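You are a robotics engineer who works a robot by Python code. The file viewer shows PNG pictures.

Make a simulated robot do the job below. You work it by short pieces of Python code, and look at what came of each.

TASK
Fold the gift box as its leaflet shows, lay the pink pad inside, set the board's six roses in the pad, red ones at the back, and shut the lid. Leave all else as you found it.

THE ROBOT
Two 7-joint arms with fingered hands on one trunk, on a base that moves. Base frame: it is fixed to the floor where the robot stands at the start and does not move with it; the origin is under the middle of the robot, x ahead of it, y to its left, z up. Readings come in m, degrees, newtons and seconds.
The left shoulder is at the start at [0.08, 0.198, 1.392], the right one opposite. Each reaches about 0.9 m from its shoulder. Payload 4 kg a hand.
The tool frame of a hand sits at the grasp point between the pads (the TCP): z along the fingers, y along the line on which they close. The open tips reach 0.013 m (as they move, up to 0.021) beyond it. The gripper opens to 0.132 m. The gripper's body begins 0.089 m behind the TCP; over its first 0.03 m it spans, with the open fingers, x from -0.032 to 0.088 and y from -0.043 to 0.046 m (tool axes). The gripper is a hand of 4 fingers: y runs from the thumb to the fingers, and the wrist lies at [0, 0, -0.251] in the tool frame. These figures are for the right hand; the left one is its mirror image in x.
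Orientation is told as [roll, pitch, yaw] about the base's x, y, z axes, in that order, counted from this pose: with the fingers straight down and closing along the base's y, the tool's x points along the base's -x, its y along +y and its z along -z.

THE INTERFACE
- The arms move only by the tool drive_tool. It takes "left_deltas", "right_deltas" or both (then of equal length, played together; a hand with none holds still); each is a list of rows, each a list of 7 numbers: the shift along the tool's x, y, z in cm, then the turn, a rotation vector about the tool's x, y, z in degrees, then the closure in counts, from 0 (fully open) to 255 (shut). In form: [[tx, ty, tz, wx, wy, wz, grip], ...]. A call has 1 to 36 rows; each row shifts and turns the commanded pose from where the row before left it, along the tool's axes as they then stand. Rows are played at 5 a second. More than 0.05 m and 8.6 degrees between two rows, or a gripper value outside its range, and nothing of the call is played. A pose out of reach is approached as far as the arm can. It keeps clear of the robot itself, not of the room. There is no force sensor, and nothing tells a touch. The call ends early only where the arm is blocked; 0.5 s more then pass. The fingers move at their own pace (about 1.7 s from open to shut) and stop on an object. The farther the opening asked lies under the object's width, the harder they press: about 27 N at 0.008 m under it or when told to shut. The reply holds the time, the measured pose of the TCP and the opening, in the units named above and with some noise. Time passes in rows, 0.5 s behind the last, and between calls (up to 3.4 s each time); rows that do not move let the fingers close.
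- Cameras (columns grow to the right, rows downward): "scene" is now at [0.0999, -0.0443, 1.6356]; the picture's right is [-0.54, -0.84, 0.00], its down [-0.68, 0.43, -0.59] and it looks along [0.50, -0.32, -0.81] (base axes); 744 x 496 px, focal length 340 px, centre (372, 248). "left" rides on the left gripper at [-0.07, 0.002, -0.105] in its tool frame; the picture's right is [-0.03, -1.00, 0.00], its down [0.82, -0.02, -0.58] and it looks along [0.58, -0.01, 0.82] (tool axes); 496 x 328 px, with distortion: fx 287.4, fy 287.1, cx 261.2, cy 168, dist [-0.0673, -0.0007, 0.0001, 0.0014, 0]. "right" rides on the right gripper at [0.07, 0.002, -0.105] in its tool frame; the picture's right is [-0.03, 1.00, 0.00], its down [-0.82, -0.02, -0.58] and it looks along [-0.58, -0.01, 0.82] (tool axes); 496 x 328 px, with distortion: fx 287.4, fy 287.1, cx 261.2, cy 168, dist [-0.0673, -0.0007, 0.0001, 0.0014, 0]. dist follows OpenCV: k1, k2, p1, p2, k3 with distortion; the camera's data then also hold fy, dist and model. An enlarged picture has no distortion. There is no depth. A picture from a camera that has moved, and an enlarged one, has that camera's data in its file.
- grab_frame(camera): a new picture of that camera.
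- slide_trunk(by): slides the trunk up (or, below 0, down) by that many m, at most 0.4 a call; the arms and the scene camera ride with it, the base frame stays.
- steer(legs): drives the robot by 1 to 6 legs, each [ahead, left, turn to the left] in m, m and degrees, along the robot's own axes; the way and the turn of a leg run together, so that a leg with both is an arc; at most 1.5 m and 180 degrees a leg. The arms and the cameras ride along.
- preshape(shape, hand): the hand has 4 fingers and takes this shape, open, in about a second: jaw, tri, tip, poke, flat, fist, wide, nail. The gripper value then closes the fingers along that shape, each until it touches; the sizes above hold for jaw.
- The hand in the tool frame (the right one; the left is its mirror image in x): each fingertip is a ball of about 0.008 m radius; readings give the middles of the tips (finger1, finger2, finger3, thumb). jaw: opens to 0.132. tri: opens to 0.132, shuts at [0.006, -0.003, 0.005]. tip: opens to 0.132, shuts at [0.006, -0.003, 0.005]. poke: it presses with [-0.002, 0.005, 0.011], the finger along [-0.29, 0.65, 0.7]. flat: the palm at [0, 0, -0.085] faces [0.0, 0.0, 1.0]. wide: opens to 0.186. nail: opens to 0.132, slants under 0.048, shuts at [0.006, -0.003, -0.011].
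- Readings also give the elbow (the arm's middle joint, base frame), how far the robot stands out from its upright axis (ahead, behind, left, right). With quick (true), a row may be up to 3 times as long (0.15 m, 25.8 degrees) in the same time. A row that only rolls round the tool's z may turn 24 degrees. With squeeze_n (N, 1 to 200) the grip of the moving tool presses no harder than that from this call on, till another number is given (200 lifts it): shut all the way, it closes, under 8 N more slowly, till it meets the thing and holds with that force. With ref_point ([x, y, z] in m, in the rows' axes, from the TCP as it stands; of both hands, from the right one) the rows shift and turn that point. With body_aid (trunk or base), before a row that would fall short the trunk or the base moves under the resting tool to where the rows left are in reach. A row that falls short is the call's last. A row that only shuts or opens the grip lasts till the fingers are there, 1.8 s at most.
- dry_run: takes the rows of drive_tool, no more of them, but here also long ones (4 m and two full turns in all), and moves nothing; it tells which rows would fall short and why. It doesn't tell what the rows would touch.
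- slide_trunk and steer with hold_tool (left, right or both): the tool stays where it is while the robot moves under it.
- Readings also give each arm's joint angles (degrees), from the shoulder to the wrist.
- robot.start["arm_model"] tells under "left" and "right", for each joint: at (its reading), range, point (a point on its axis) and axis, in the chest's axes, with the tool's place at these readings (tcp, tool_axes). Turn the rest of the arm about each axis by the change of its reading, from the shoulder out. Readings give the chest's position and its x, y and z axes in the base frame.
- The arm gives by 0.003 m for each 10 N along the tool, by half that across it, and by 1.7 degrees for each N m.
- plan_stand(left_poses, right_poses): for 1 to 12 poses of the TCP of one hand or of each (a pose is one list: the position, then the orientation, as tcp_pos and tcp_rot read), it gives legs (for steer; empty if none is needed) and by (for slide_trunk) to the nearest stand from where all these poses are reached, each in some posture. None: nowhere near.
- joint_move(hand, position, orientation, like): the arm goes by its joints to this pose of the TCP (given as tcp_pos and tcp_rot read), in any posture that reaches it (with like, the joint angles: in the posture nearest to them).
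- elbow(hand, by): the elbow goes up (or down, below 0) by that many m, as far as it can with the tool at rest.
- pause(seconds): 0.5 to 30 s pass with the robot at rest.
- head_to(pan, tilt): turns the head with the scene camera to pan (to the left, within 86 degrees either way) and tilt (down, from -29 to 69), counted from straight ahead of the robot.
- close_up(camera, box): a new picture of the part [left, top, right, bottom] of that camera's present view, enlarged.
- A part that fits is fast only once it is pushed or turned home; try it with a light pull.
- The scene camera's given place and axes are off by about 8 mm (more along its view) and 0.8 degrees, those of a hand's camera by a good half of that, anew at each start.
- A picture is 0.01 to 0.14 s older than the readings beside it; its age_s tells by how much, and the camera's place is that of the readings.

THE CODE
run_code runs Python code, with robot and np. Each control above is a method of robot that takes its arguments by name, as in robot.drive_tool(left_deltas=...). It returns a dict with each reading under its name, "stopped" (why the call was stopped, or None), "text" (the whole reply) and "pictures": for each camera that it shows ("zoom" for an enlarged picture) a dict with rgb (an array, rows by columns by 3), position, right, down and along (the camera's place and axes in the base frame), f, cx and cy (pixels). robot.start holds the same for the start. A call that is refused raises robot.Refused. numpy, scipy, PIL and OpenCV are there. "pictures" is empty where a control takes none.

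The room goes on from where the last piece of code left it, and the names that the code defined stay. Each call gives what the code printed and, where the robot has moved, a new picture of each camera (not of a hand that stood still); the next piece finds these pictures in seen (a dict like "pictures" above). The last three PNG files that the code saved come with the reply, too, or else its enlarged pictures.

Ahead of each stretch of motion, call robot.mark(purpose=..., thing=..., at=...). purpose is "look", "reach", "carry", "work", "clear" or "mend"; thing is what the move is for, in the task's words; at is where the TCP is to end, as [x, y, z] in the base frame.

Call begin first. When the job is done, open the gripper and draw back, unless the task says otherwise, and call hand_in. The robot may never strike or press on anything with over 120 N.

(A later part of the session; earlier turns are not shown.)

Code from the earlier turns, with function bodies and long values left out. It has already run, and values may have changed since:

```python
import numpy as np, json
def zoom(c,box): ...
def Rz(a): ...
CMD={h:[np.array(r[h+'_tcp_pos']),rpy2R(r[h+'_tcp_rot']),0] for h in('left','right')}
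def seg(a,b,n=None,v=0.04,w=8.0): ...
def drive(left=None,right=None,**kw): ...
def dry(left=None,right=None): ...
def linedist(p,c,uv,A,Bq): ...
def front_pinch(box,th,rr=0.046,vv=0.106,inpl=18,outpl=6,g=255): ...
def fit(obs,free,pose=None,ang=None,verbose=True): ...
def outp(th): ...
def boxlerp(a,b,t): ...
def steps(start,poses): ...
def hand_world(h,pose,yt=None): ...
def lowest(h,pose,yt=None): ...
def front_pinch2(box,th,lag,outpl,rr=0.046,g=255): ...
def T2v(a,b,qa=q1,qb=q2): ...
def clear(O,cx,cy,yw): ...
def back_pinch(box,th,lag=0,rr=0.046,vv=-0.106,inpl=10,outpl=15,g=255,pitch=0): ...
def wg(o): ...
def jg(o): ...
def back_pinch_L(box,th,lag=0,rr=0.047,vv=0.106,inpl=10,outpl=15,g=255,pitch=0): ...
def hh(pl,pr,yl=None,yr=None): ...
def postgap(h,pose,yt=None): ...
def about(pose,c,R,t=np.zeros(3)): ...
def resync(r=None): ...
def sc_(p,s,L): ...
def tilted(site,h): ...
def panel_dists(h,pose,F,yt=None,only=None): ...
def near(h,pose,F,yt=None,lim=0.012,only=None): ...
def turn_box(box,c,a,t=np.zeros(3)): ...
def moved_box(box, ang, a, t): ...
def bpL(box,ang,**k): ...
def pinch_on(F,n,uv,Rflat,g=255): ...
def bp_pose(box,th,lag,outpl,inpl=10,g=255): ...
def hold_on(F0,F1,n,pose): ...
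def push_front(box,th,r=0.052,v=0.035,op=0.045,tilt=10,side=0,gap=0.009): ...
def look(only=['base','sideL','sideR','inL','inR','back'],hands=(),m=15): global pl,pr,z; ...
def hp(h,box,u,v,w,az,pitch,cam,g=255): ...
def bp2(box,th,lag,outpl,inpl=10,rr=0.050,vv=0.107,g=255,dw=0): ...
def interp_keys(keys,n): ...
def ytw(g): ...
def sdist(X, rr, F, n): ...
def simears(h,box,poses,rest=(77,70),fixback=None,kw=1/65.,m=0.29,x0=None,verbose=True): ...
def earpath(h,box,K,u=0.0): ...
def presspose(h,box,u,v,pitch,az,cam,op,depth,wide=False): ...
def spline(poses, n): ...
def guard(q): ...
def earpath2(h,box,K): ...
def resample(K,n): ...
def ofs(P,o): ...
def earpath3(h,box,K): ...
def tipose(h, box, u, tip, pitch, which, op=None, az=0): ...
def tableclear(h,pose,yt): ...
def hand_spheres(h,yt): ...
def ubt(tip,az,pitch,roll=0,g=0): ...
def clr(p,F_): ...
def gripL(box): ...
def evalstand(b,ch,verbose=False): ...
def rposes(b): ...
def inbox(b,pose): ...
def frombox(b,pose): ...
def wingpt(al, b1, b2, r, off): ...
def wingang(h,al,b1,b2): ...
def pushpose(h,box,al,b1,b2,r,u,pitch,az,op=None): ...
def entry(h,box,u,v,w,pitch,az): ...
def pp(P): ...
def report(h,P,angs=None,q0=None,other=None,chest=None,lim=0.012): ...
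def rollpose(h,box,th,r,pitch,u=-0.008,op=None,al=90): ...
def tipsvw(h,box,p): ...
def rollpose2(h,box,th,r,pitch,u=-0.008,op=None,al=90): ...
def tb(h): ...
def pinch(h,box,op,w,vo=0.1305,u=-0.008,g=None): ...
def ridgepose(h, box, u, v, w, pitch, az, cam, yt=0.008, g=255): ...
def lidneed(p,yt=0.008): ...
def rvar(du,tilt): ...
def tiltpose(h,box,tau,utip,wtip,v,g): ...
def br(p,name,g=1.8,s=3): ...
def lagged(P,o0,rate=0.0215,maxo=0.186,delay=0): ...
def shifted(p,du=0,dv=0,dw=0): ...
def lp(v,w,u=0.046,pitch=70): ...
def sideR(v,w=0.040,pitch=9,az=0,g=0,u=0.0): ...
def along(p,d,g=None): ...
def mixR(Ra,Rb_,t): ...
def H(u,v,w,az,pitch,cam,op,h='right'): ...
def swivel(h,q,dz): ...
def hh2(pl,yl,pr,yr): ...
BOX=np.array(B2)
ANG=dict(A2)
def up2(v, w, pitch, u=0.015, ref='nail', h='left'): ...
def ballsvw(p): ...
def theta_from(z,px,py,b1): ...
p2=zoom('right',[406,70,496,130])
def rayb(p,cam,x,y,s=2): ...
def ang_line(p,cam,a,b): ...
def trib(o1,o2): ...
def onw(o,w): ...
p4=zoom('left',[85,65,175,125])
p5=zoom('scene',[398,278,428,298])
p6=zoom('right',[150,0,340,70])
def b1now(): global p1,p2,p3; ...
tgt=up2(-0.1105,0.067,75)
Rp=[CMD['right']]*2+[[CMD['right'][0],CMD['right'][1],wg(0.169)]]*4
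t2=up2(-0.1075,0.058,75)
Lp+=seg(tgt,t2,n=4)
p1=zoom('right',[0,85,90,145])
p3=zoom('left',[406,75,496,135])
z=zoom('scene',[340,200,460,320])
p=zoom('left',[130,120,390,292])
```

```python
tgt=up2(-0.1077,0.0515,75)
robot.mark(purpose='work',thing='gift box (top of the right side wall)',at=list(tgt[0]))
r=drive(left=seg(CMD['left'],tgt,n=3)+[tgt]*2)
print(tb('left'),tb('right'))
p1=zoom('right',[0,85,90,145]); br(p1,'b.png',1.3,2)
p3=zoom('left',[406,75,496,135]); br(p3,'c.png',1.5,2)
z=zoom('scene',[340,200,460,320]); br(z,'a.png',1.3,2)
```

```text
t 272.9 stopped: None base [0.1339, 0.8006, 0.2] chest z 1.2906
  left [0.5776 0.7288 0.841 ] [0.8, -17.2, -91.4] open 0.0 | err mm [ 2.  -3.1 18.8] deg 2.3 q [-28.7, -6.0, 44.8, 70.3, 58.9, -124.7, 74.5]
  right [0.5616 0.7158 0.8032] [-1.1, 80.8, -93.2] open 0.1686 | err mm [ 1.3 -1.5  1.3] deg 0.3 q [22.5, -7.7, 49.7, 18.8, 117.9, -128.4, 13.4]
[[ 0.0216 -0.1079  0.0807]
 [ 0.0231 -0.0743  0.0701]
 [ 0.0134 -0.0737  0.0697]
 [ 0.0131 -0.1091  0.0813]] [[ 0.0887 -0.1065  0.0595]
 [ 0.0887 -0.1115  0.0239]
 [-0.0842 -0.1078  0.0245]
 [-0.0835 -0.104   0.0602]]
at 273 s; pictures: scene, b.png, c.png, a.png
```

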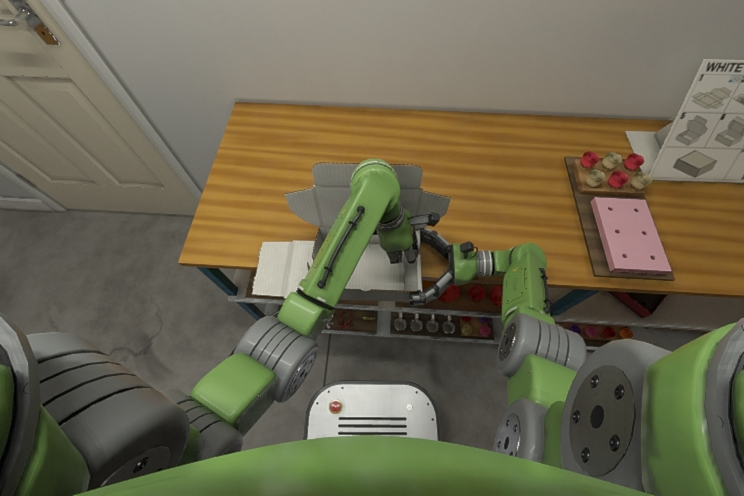

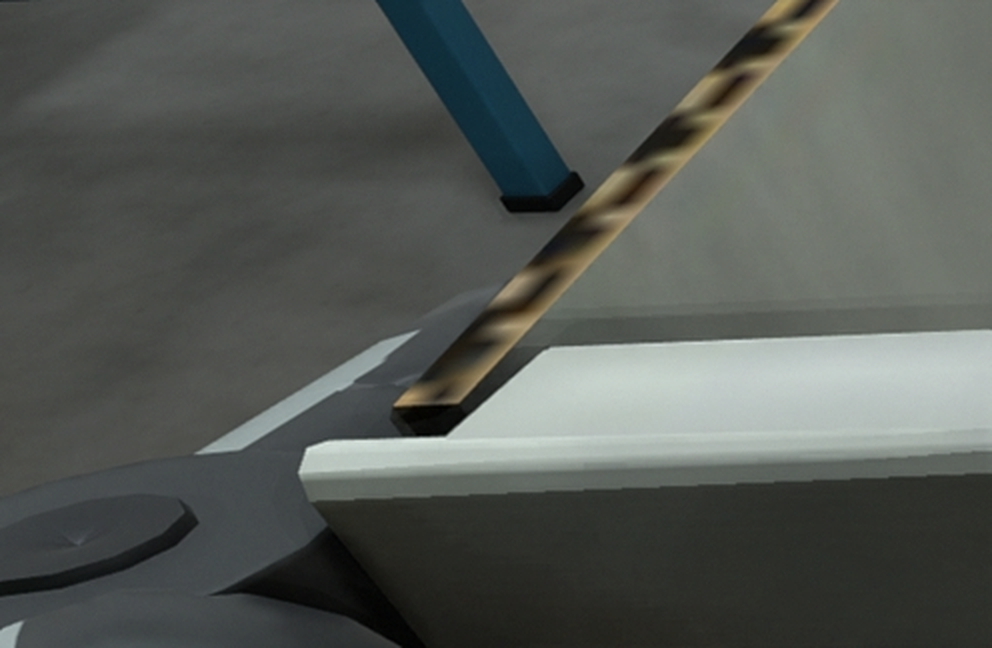

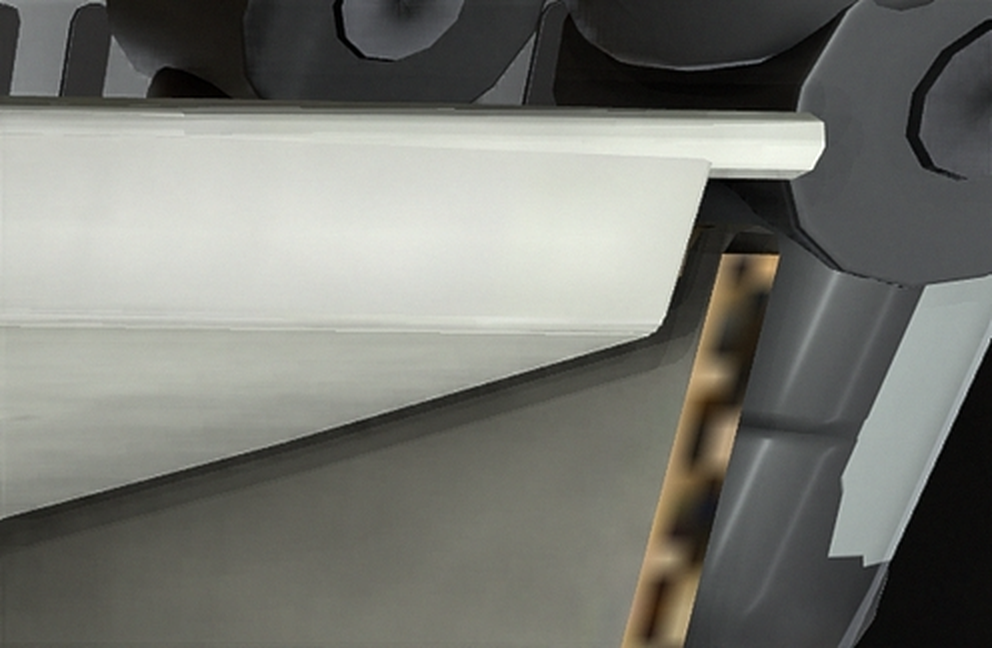

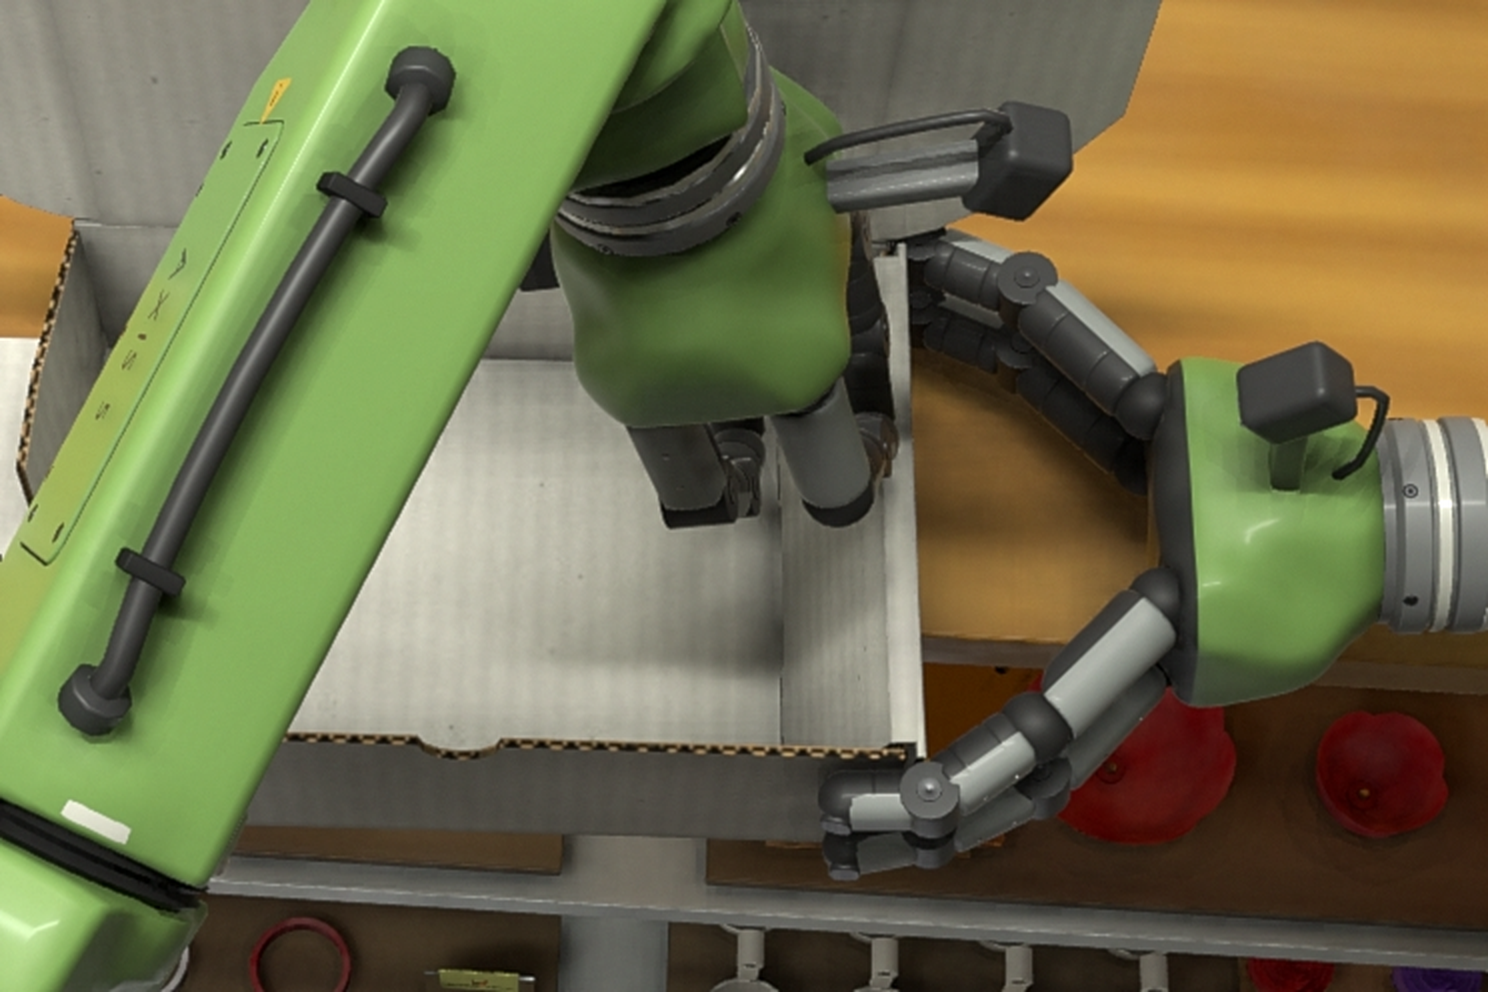

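```python
L=[((76,222),'back',(0.150,0.118)),((600,746),'front',(-0.149,0.1),(-0.149,-0.1)),((700,838),'base',(-0.0775,0.1),(-0.0775,-0.1)),((530,360),'base',(0.075,0.1),(0.075,-0.1)),((922,757),'sideR',(-0.0775,-0.194)),((455,751),'front',(-0.1455,0.0))]
A0=dict(ANG); A0.update(topR=93,inR=67)
B2,A2=fit(sc_(z,2,L[:5]),['x','y','front','back'],BOX,A0)
ANG=dict(A2)
def ub(v,w,p,u=0.015): return up2(v,w,p,u=u,ref='ball')
KA=[ub(-0.109,0.090,72),ub(-0.110,0.090,50),ub(-0.112,0.087,32),ub(-0.1140,0.0835,16)]
P=spline([CMD['left']]+KA,14); steps(CMD['left'],P)
report('left',P,angs=[dict(topR=60,inR=65)]*7+[dict(topR=72,inR=82)]*4+[dict(topR=85,inR=95)]*3,lim=0.02)
_=dry(left=P)
```

```text
{'x': np.float64(562.7), 'y': np.float64(819.2), 'front': np.float64(89.0), 'back': np.float64(88.8)} res mm [ 0.2  0.1  0.  -0.  -0.6 -0.1 -0.6]
max step cm 2.7 deg 4.4
0 [0.575 0.728 0.849] [ -29   -6   46   69   61 -126   76] e0.0 g-0.05 reach0.466 tab0.071 {'lid': 18, 'earBR': 15, 'sideR': 10, 'topR': 5, 'inR': 4} 
1 [0.575 0.727 0.85 ] [ -27   -7   45   71   63 -124   73] e0.0 g-0.05 reach0.462 tab0.071 {'lid': 18, 'earBR': 16, 'sideR': 11, 'topR': 6, 'inR': 6} 
2 [0.575 0.727 0.849] [ -24   -8   44   73   65 -121   70] e0.0 g-0.06 reach0.460 tab0.069 {'lid': 18, 'earBR': 17, 'sideR': 11, 'topR': 6, 'inR': 6} 
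3 [0.575 0.726 0.847] [ -22   -9   43   74   68 -117   66] e0.0 g-0.06 reach0.460 tab0.066 {'lid': 17, 'earBR': 16, 'sideR': 11, 'topR': 6, 'inR': 6} 
4 [0.575 0.726 0.845] [ -20  -10   41   74   70 -114   62] e0.0 g-0.06 reach0.461 tab0.063 {'lid': 17, 'tuck': 19, 'earBR': 16, 'sideR': 11, 'topR': 6, 'inR': 5} 
5 [0.575 0.725 0.844] [ -18  -10   40   75   73 -111   58] e0.0 g-0.05 reach0.464 tab0.061 {'lid': 16, 'tuck': 18, 'earBR': 16, 'sideR': 11, 'topR': 5, 'inR': 2} 
6 [0.575 0.724 0.842] [ -16  -10   38   74   76 -109   54] e0.0 g-0.05 reach0.469 tab0.058 {'lid': 16, 'tuck': 17, 'earBR': 15, 'sideR': 10, 'topR': 5, 'inR': -1} 
7 [0.575 0.723 0.84 ] [ -14  -10   36   74   80 -106   50] e0.0 g-0.04 reach0.476 tab0.056 {'lid': 16, 'tuck': 16, 'earBR': 14, 'sideR': 9, 'topR': 5, 'inR': 5} 
8 [0.575 0.722 0.838] [ -13  -10   35   73   83 -104   45] e0.0 g-0.04 reach0.484 tab0.053 {'back': 19, 'lid': 15, 'tuck': 14, 'wingL': 16, 'earBR': 14, 'sideR': 8, 'topR': 4, 'inR': 4} 
9 [0.575 0.72  0.836] [ -11   -9   33   72   87 -102   41] e0.0 g-0.03 reach0.494 tab0.051 {'back': 16, 'lid': 13, 'tuck': 14, 'wingL': 13, 'earBR': 13, 'sideR': 7, 'topR': 3, 'inR': 3} 
10 [0.575 0.719 0.835] [ -10   -9   30   70   91 -101   37] e0.0 g-0.03 reach0.505 tab0.048 {'back': 14, 'lid': 12, 'tuck': 19, 'wingL': 11, 'earBR': 12, 'earFR': 18, 'sideR': 6, 'topR': 2, 'inR': -1} 
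11 [0.575 0.717 0.833] [  -9   -7   28   68   96 -100   33] e0.0 g-0.02 reach0.517 tab0.046 {'back': 14, 'lid': 12, 'wingL': 10, 'earBR': 11, 'earFR': 15, 'sideR': 5, 'topR': 2, 'inR': 3} 
12 [0.575 0.715 0.831] [ -8  -6  26  65 100 -99  28] e0.0 g-0.01 reach0.530 tab0.044 {'back': 14, 'lid': 12, 'wingL': 8, 'earBR': 8, 'earFR': 13, 'sideR': 4, 'topR': 1, 'inR': 2} 
13 [0.575 0.713 0.829] [ -7  -4  24  62 105 -99  24] e0.0 g-0.01 reach0.544 tab0.042 {'back': 14, 'lid': 12, 'earBL': 11, 'wingL': 7, 'earBR': 5, 'earFR': 10, 'sideR': 3, 'topR': 0, 'inR': 0} 
every row is in reach
left fingertips at the last pose, as now bent (base frame): [[0.578, 0.703, 0.846], [0.579, 0.713, 0.811], [0.57, 0.713, 0.811], [0.57, 0.704, 0.847]]
at 273 s; pictures: scene
```

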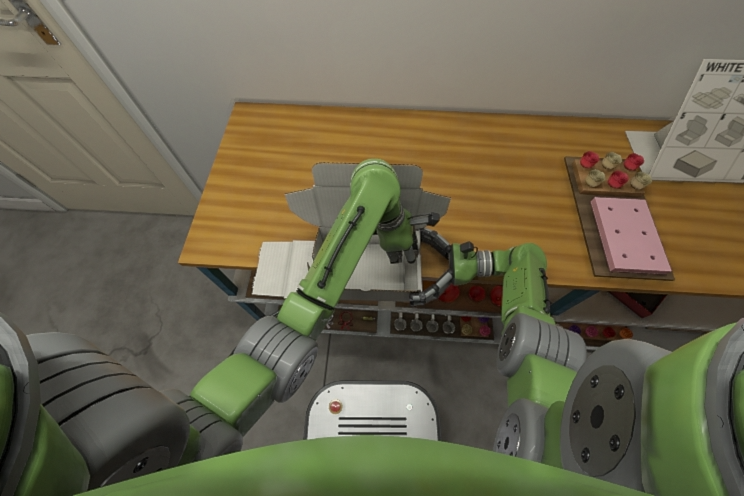

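```python
KA=[ub(-0.1085,0.0885,72,0.014),ub(-0.110,0.0895,50,0.011),ub(-0.112,0.087,32,0.009),ub(-0.1140,0.0835,16,0.008)]
P=[CMD['left']]*2+seg(CMD['left'],KA[0],n=4)+spline(KA,12)
Rt=shifted(CMD['right'],0,0.006,0)
Rp=seg(CMD['right'],Rt,n=2)
steps(CMD['left'],P)
robot.mark(purpose='work',thing='gift box (right inner wall)',at=list(KA[-1][0]))
r=drive(left=P,right=Rp)
print(tb('left'),tb('right'))
p1=zoom('right',[0,85,90,145]); br(p1,'b.png',1.3,2)
pl=robot.grab_frame(camera='left')['pictures']['left']; br(pl,'c.png',1.5,2)
z=zoom('scene',[340,200,460,320]); br(z,'a.png',1.3,2)
```

```text
max step cm 0.7 deg 4.7
t 277.0 stopped: None base [0.1339, 0.8006, 0.2] chest z 1.2899
  left [0.5672 0.7141 0.8311] [0.7, -74.0, -91.5] open 0.0 | err mm [-1.   0.6  1.9] deg 0.3 q [-7.4, -7.8, 26.0, 64.3, 105.0, -98.7, 24.4]
  right [0.5611 0.721  0.8032] [-0.6, 81.0, -93.0] open 0.1681 | err mm [ 0.7 -2.3  1.3] deg 0.4 q [21.9, -9.0, 50.4, 19.6, 117.9, -127.5, 13.1]
[[ 0.0111 -0.1134  0.0848]
 [ 0.013  -0.1038  0.0514]
 [ 0.0033 -0.1037  0.0506]
 [ 0.002  -0.1133  0.0861]] [[ 0.0932 -0.1044  0.0601]
 [ 0.0914 -0.1089  0.0243]
 [-0.0909 -0.1053  0.0252]
 [-0.0918 -0.0992  0.0609]]
at 277 s; pictures: scene, right, left, b.png, c.png, a.png
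```

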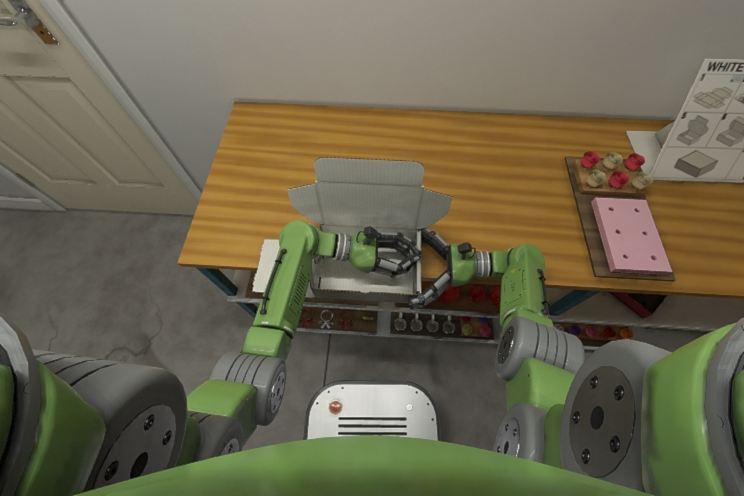

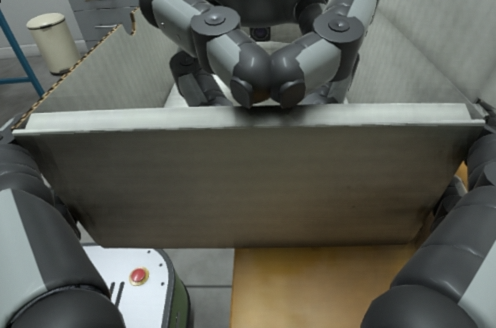

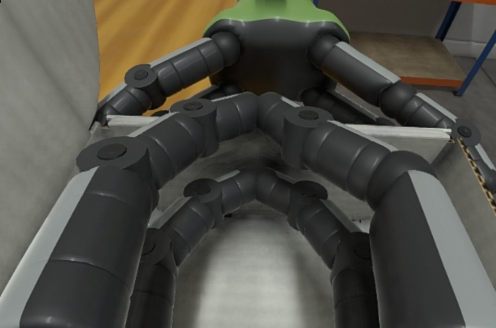

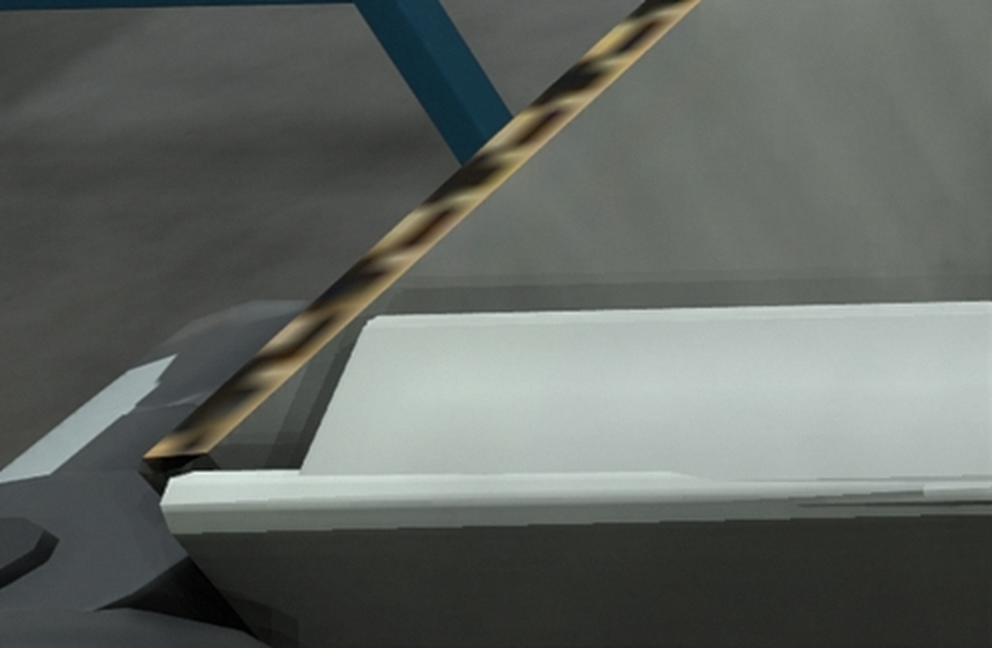

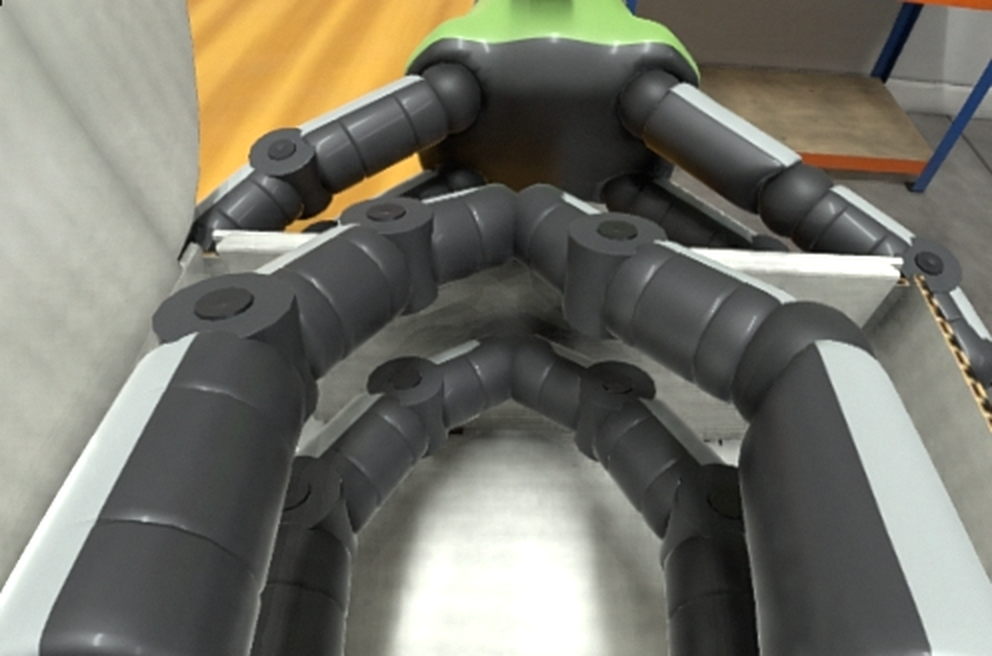

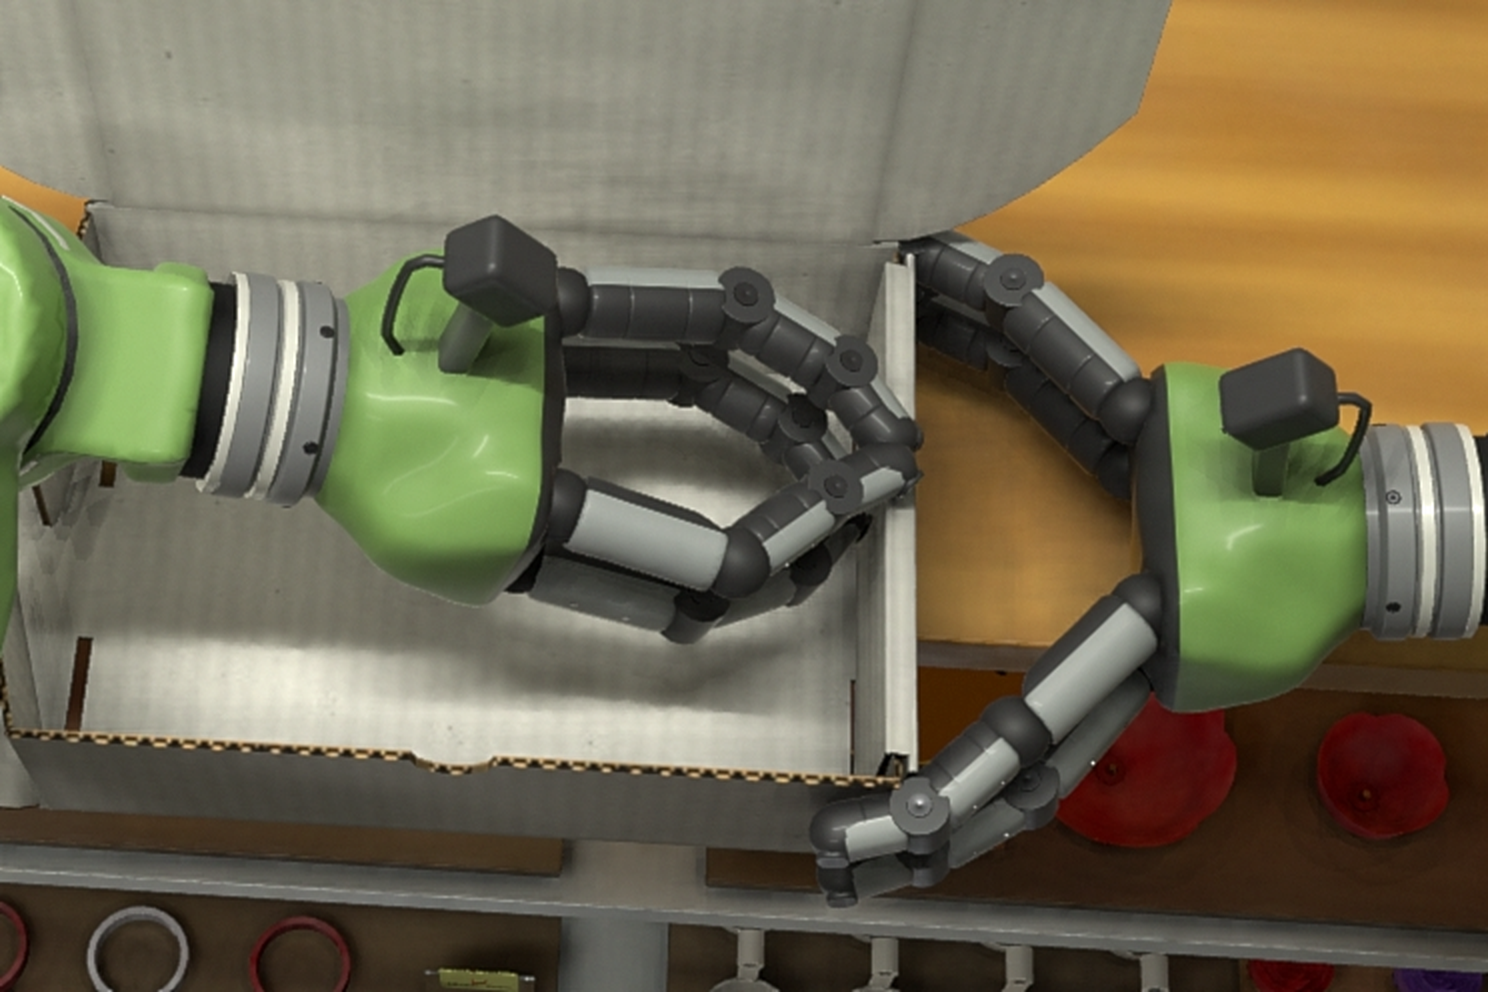

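```python
L=[((88,202),'back',(0.150,0.118)),((600,768),'front',(-0.149,0.1),(-0.149,-0.1)),((200,745),'front',(-0.149,0.1),(-0.149,-0.1)),((700,843),'base',(-0.0775,0.1),(-0.0775,-0.1)),((100,812),'base',(-0.0775,0.1),(-0.0775,-0.1)),((912,768),'sideR',(-0.0775,-0.194)),((909,255),'sideR',(0.0775,-0.194)),((85,638),'base',(-0.025,0.114)),((107,486),'base',(0.025,0.114)),((875,241),'lid',(0.150,-0.110))]
A0=dict(ANG); A0.update(topR=72,inR=108)
B2,A2=fit(sc_(z,2,L),['x','y','yaw','front','back','sideR'],BOX,A0)
BOX=np.array(B2); ANG=dict(A2); Rb_=Rz(BOX[3])
print('b1',ang_line(p1,'right',(300,470),(365,325)),'side',ang_line(p1,'right',(170,535),(275,647)))
print(tb('left'),tb('right'))
p5=zoom('scene',[398,268,428,298]); br(p5,'a.png',1.5,1)
p6=zoom('left',[200,195,380,240]); br(p6,'b.png',2.2,2)
```

```text
{'x': np.float64(564.2), 'y': np.float64(819.2), 'yaw': np.float64(-2.8), 'front': np.float64(85.3), 'back': np.float64(86.0), 'sideR': np.float64(90.2)} res mm [-0.6 -0.5  0.  -0.  -0.6  0.4 -0.1 -0.1  0.1 -0.3  0.3  0.4  0.2  0.1 -0.   0.1]
b1 70.50926074609026 side 176.5310278330737
[[ 0.0125 -0.1134  0.0848]
 [ 0.0141 -0.1037  0.0514]
 [ 0.0044 -0.104   0.0506]
 [ 0.0034 -0.1136  0.0861]] [[ 0.0943 -0.1021  0.0601]
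 [ 0.0926 -0.1065  0.0243]
 [-0.0896 -0.1083  0.0252]
 [-0.0907 -0.1022  0.0609]]
at 277 s; pictures: a.png, b.png
```

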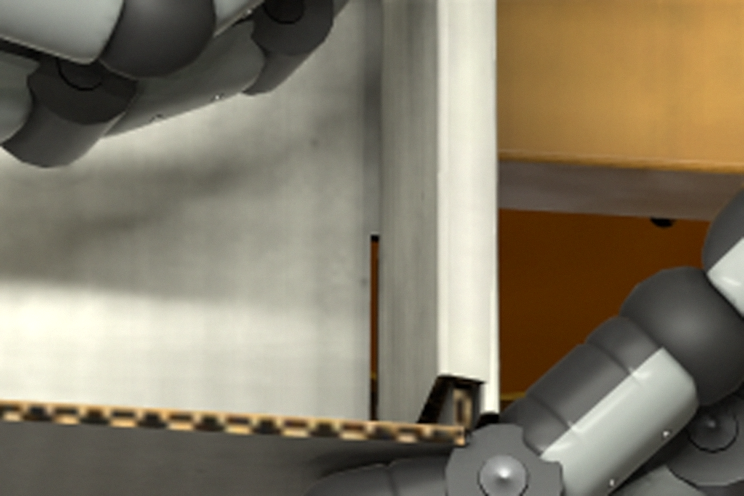

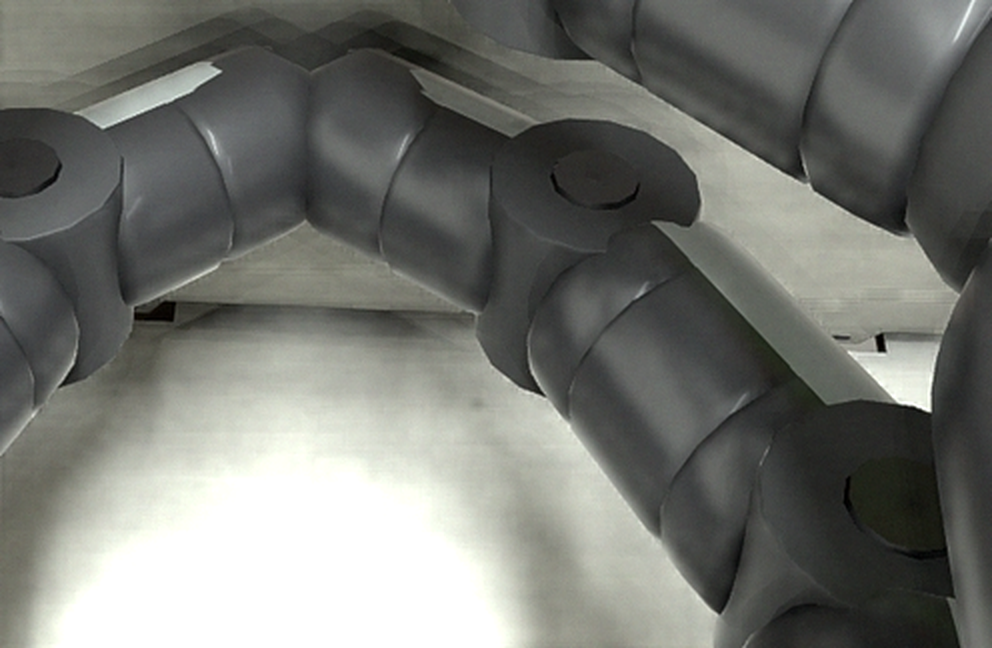

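```python
tgt=[CMD['left'][0]+np.array([0,0.0003,-0.008]),CMD['left'][1],255]
robot.mark(purpose='work',thing='gift box (right tabs into their slots)',at=list(tgt[0]))
r=drive(left=seg(CMD['left'],tgt,n=3))
print(tb('left'))
p1=zoom('right',[0,85,90,145]); br(p1,'b.png',1.3,2)
Rt=[CMD['right'][0],CMD['right'][1],wg(0.161)]
r=drive(right=[Rt]*3,squeeze_n=12)
print(tb('left'),tb('right'))
p1b=zoom('right',[0,85,90,145]); br(p1b,'c.png',1.3,2)
z=zoom('scene',[340,200,460,320]); br(z,'a.png',1.3,2)
```

```text
t 277.9 stopped: None base [0.1339, 0.8006, 0.2] chest z 1.2906
  left [0.5681 0.7146 0.8279] [2.1, -74.5, -92.7] open 0.0 | err mm [-0.1  0.8  6.7] deg 0.9 q [-7.2, -6.9, 25.2, 63.2, 105.5, -98.4, 22.8]
  right [0.5606 0.7212 0.8033] [-0.8, 81.0, -93.1] open 0.1697 | err mm [ 0.2 -2.1  1.4] deg 0.3 q [21.8, -8.8, 50.1, 19.5, 117.9, -127.4, 13.0]
[[ 0.0138 -0.1123  0.0823]
 [ 0.0151 -0.1033  0.0482]
 [ 0.0054 -0.1036  0.0474]
 [ 0.0042 -0.1129  0.0829]]
t 278.7 stopped: None base [0.1339, 0.8005, 0.2] chest z 1.2904
  left [0.5681 0.7146 0.8279] [2.1, -74.5, -92.8] open 0.0 | err mm [-0.1  0.8  6.7] deg 0.8 q [-7.2, -6.8, 25.2, 63.1, 105.5, -98.4, 22.8]
  right [0.5601 0.7198 0.8025] [-0.5, 80.8, -92.8] open 0.1673 | err mm [-0.3 -3.5  0.6] deg 0.4 q [21.8, -8.8, 50.3, 19.5, 117.8, -127.5, 13.1]
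[[ 0.0137 -0.1123  0.0823]
 [ 0.0151 -0.1034  0.0482]
 [ 0.0054 -0.1036  0.0474]
 [ 0.0041 -0.1129  0.0829]] [[ 0.0909 -0.1013  0.0593]
 [ 0.0896 -0.1057  0.0239]
 [-0.089  -0.1083  0.0239]
 [-0.0904 -0.103   0.0602]]
at 279 s; pictures: scene, left, b.png, c.png, a.png
```

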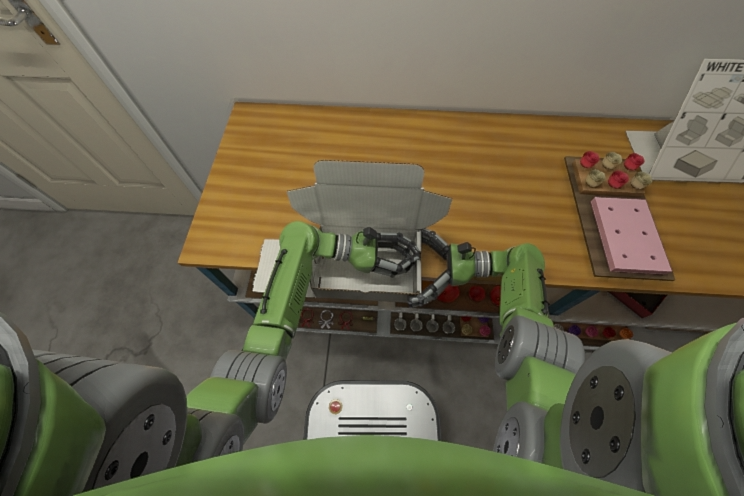

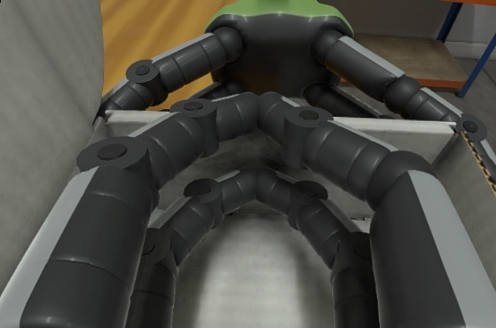

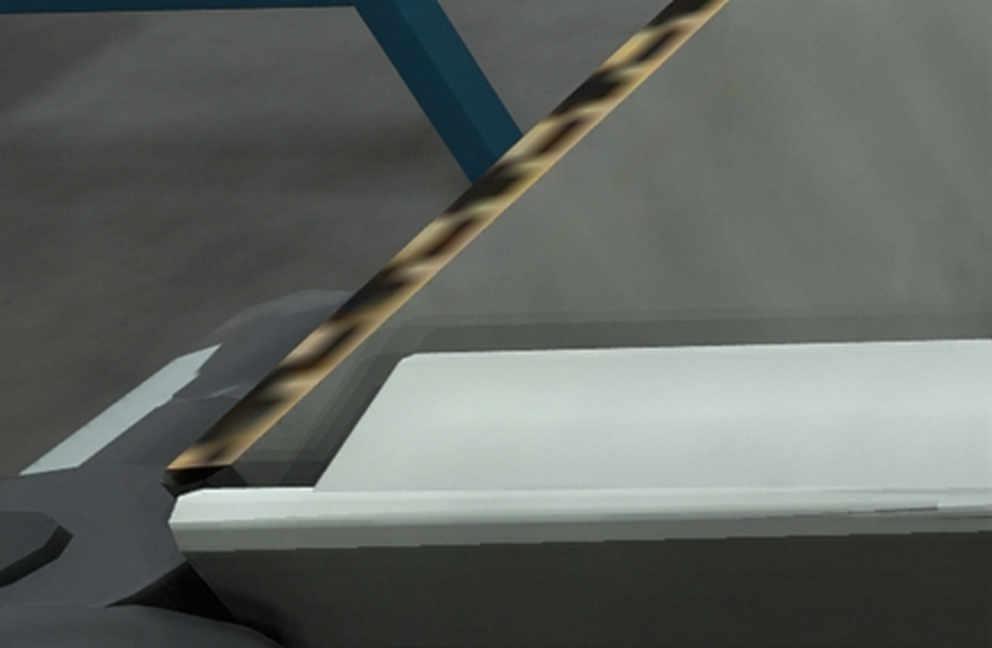

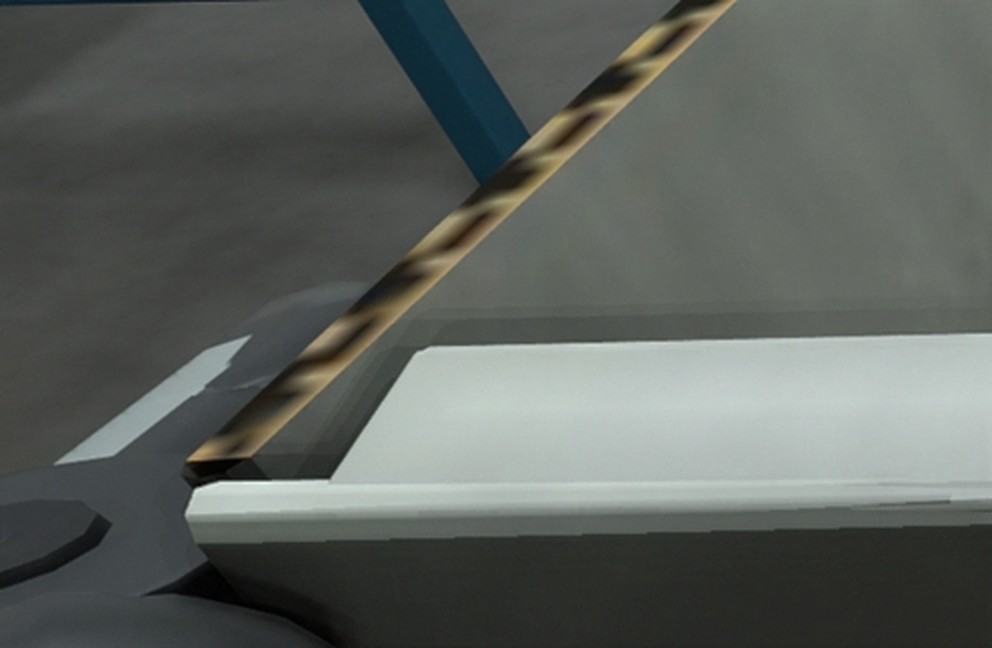

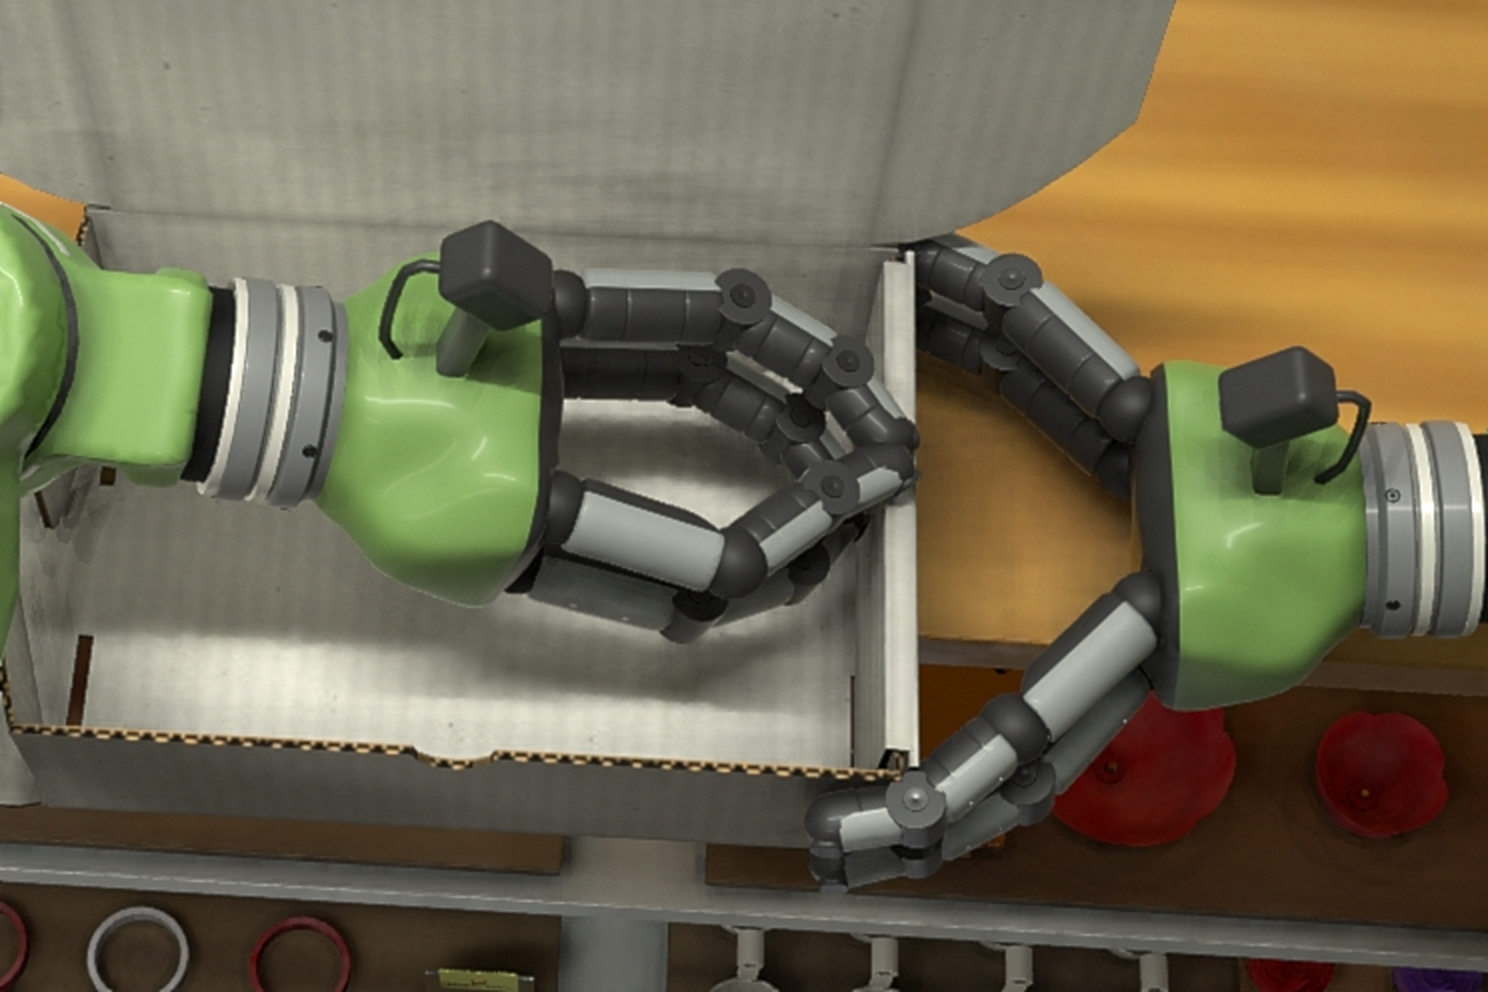

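```python
print('b1',ang_line(p1,'right',(315,487),(402,358)),ang_line(p1b,'right',(332,480),(416,353)))
L=[((87,207),'back',(0.150,0.118)),((600,762),'front',(-0.149,0.1),(-0.149,-0.1)),((200,740),'front',(-0.149,0.1),(-0.149,-0.1)),((700,841),'base',(-0.0775,0.1),(-0.0775,-0.1)),((100,810),'base',(-0.0775,0.1),(-0.0775,-0.1)),((912,766),'sideR',(-0.0775,-0.194)),((909,253),'sideR',(0.0775,-0.194)),((86,636),'base',(-0.025,0.114)),((107,484),'base',(0.025,0.114)),((872,245),'lid',(0.150,-0.110))]
A0=dict(ANG); A0.update(topR=80,inR=100)
B2,A2=fit(sc_(z,2,L),['x','y','yaw','front','back','sideR'],BOX,A0)
p6=zoom('left',[195,200,255,240]); br(p6,'b.png',2.4,2)
p7=zoom('left',[325,200,385,240]); br(p7,'c.png',2.0,2)
```

```text
b1 79.78098941135272 79.56289634215192
{'x': np.float64(564.0), 'y': np.float64(819.3), 'yaw': np.float64(-2.8), 'front': np.float64(85.9), 'back': np.float64(87.6), 'sideR': np.float64(89.9)} res mm [-0.6 -0.6 -0.1  0.1 -0.5  0.4  0.  -0.3  0.1 -0.2 -0.   0.3  0.1  0.2  0.4  0.3]
at 279 s; pictures: b.png, c.png
```

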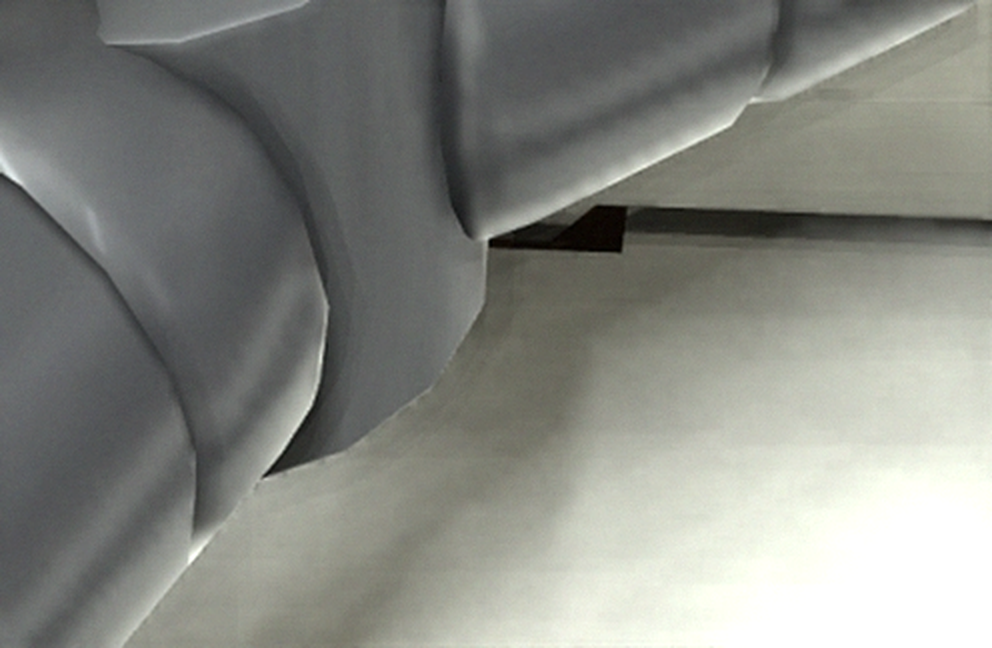

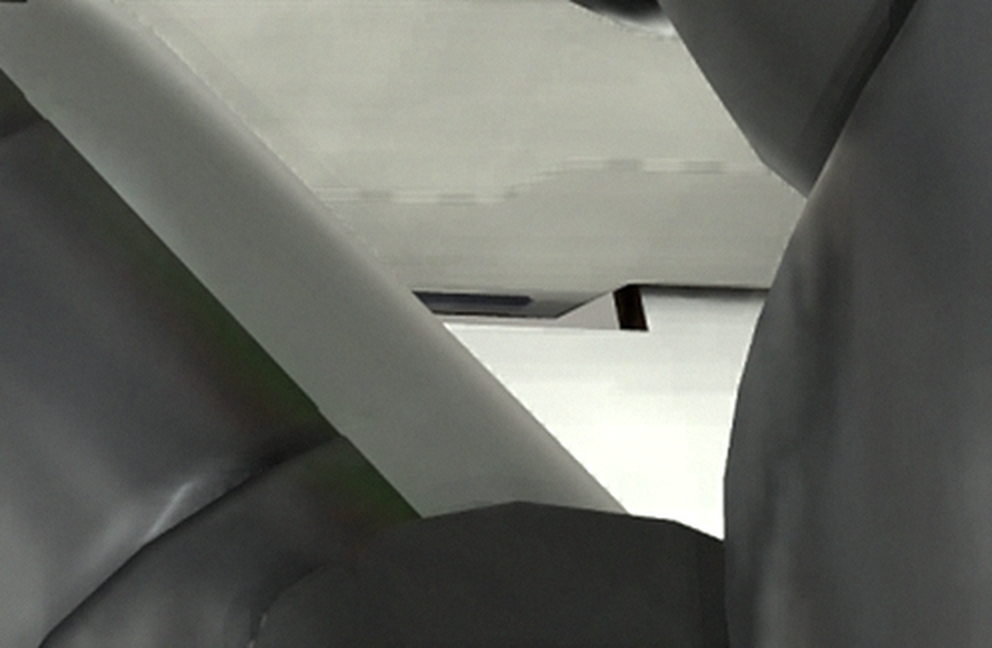

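```python
BOX=np.array(B2); ANG=dict(A2); Rb_=Rz(BOX[3])
p5=zoom('scene',[402,276,420,288]); br(p5,'a.png',1.3,2)
```

```text
at 279 s; pictures: a.png
```

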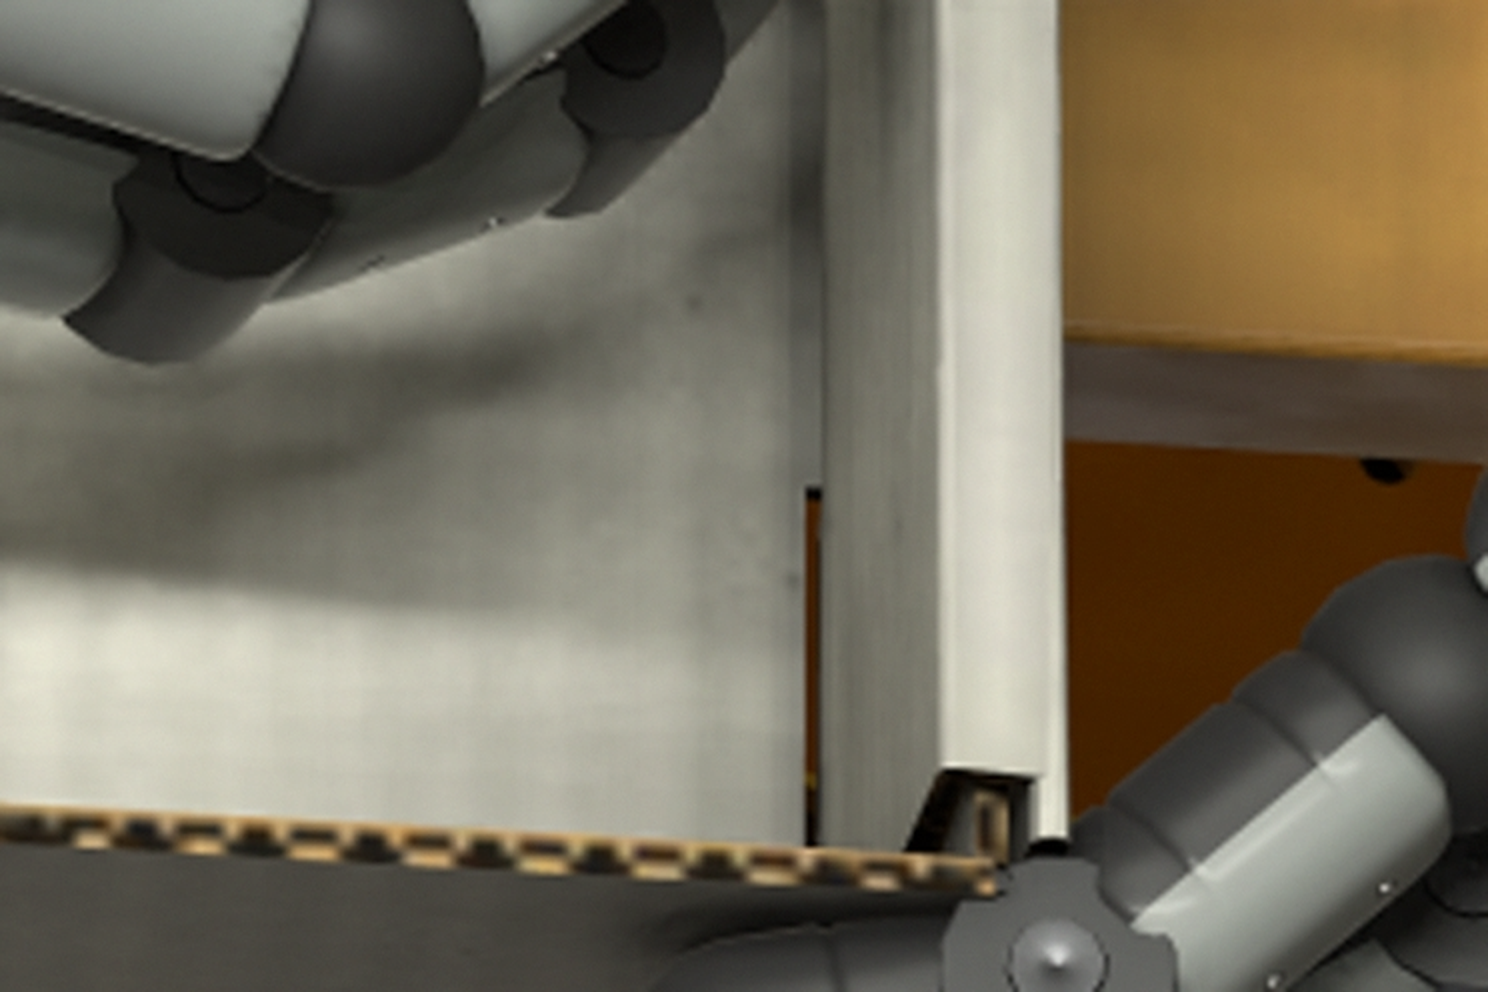

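```python
def vw(o1,o2):
    (c1,d1),(c2,d2)=rayb(*o1),rayb(*o2)
    t=np.linalg.solve(np.c_[d1[1:],-d2[1:]],(c2-c1)[1:]); return np.round((c1+t[0]*d1)[1:]*1000,2)
print('slot inner edge',vw((p5,'scene',806,700),(p7,'left',560,329)))
print('wall bottom edge',vw((p5,'scene',824,450),(p7,'left',700,287)))
print('tab tip',vw((p5,'scene',820,700),(p7,'left',540,317)))
```

```text
slot inner edge [-111.56    2.5 ]
wall bottom edge [-112.65    4.14]
tab tip [-112.73    1.26]
at 279 s; pictures: none, as the robot has not moved
```

```python
tgt=[CMD['left'][0]+np.array([0,0.0,-0.008]),CMD['left'][1],255]
robot.mark(purpose='work',thing='gift box (right tabs into their slots)',at=list(tgt[0]))
r=drive(left=seg(CMD['left'],tgt,n=3))
print(tb('left'),tb('right'))
p1=zoom('right',[0,85,90,145]); br(p1,'b.png',1.3,2)
p7=zoom('left',[325,195,385,235]); br(p7,'c.png',2.0,2)
z=zoom('scene',[340,200,460,320]); br(z,'a.png',1.3,2)
```

```text
t 279.6 stopped: None base [0.1339, 0.8006, 0.2] chest z 1.2901
  left [0.5686 0.7152 0.8257] [3.8, -74.9, -94.4] open 0.0 | err mm [ 0.4  1.4 12.5] deg 1.4 q [-7.2, -6.2, 24.6, 62.4, 106.1, -98.1, 21.6]
  right [0.5596 0.7213 0.8019] [-0.6, 81.1, -92.7] open 0.1678 | err mm [-0.8 -2.   0. ] deg 0.2 q [21.9, -8.3, 49.8, 19.2, 118.0, -127.7, 13.0]
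[[ 0.0142 -0.1117  0.0802]
 [ 0.0158 -0.103   0.0461]
 [ 0.0061 -0.1033  0.0452]
 [ 0.0046 -0.1123  0.0808]] [[ 0.0905 -0.0998  0.0586]
 [ 0.0892 -0.104   0.0232]
 [-0.0894 -0.1072  0.0233]
 [-0.0901 -0.1016  0.0585]]
at 280 s; pictures: scene, b.png, c.png, a.png
```

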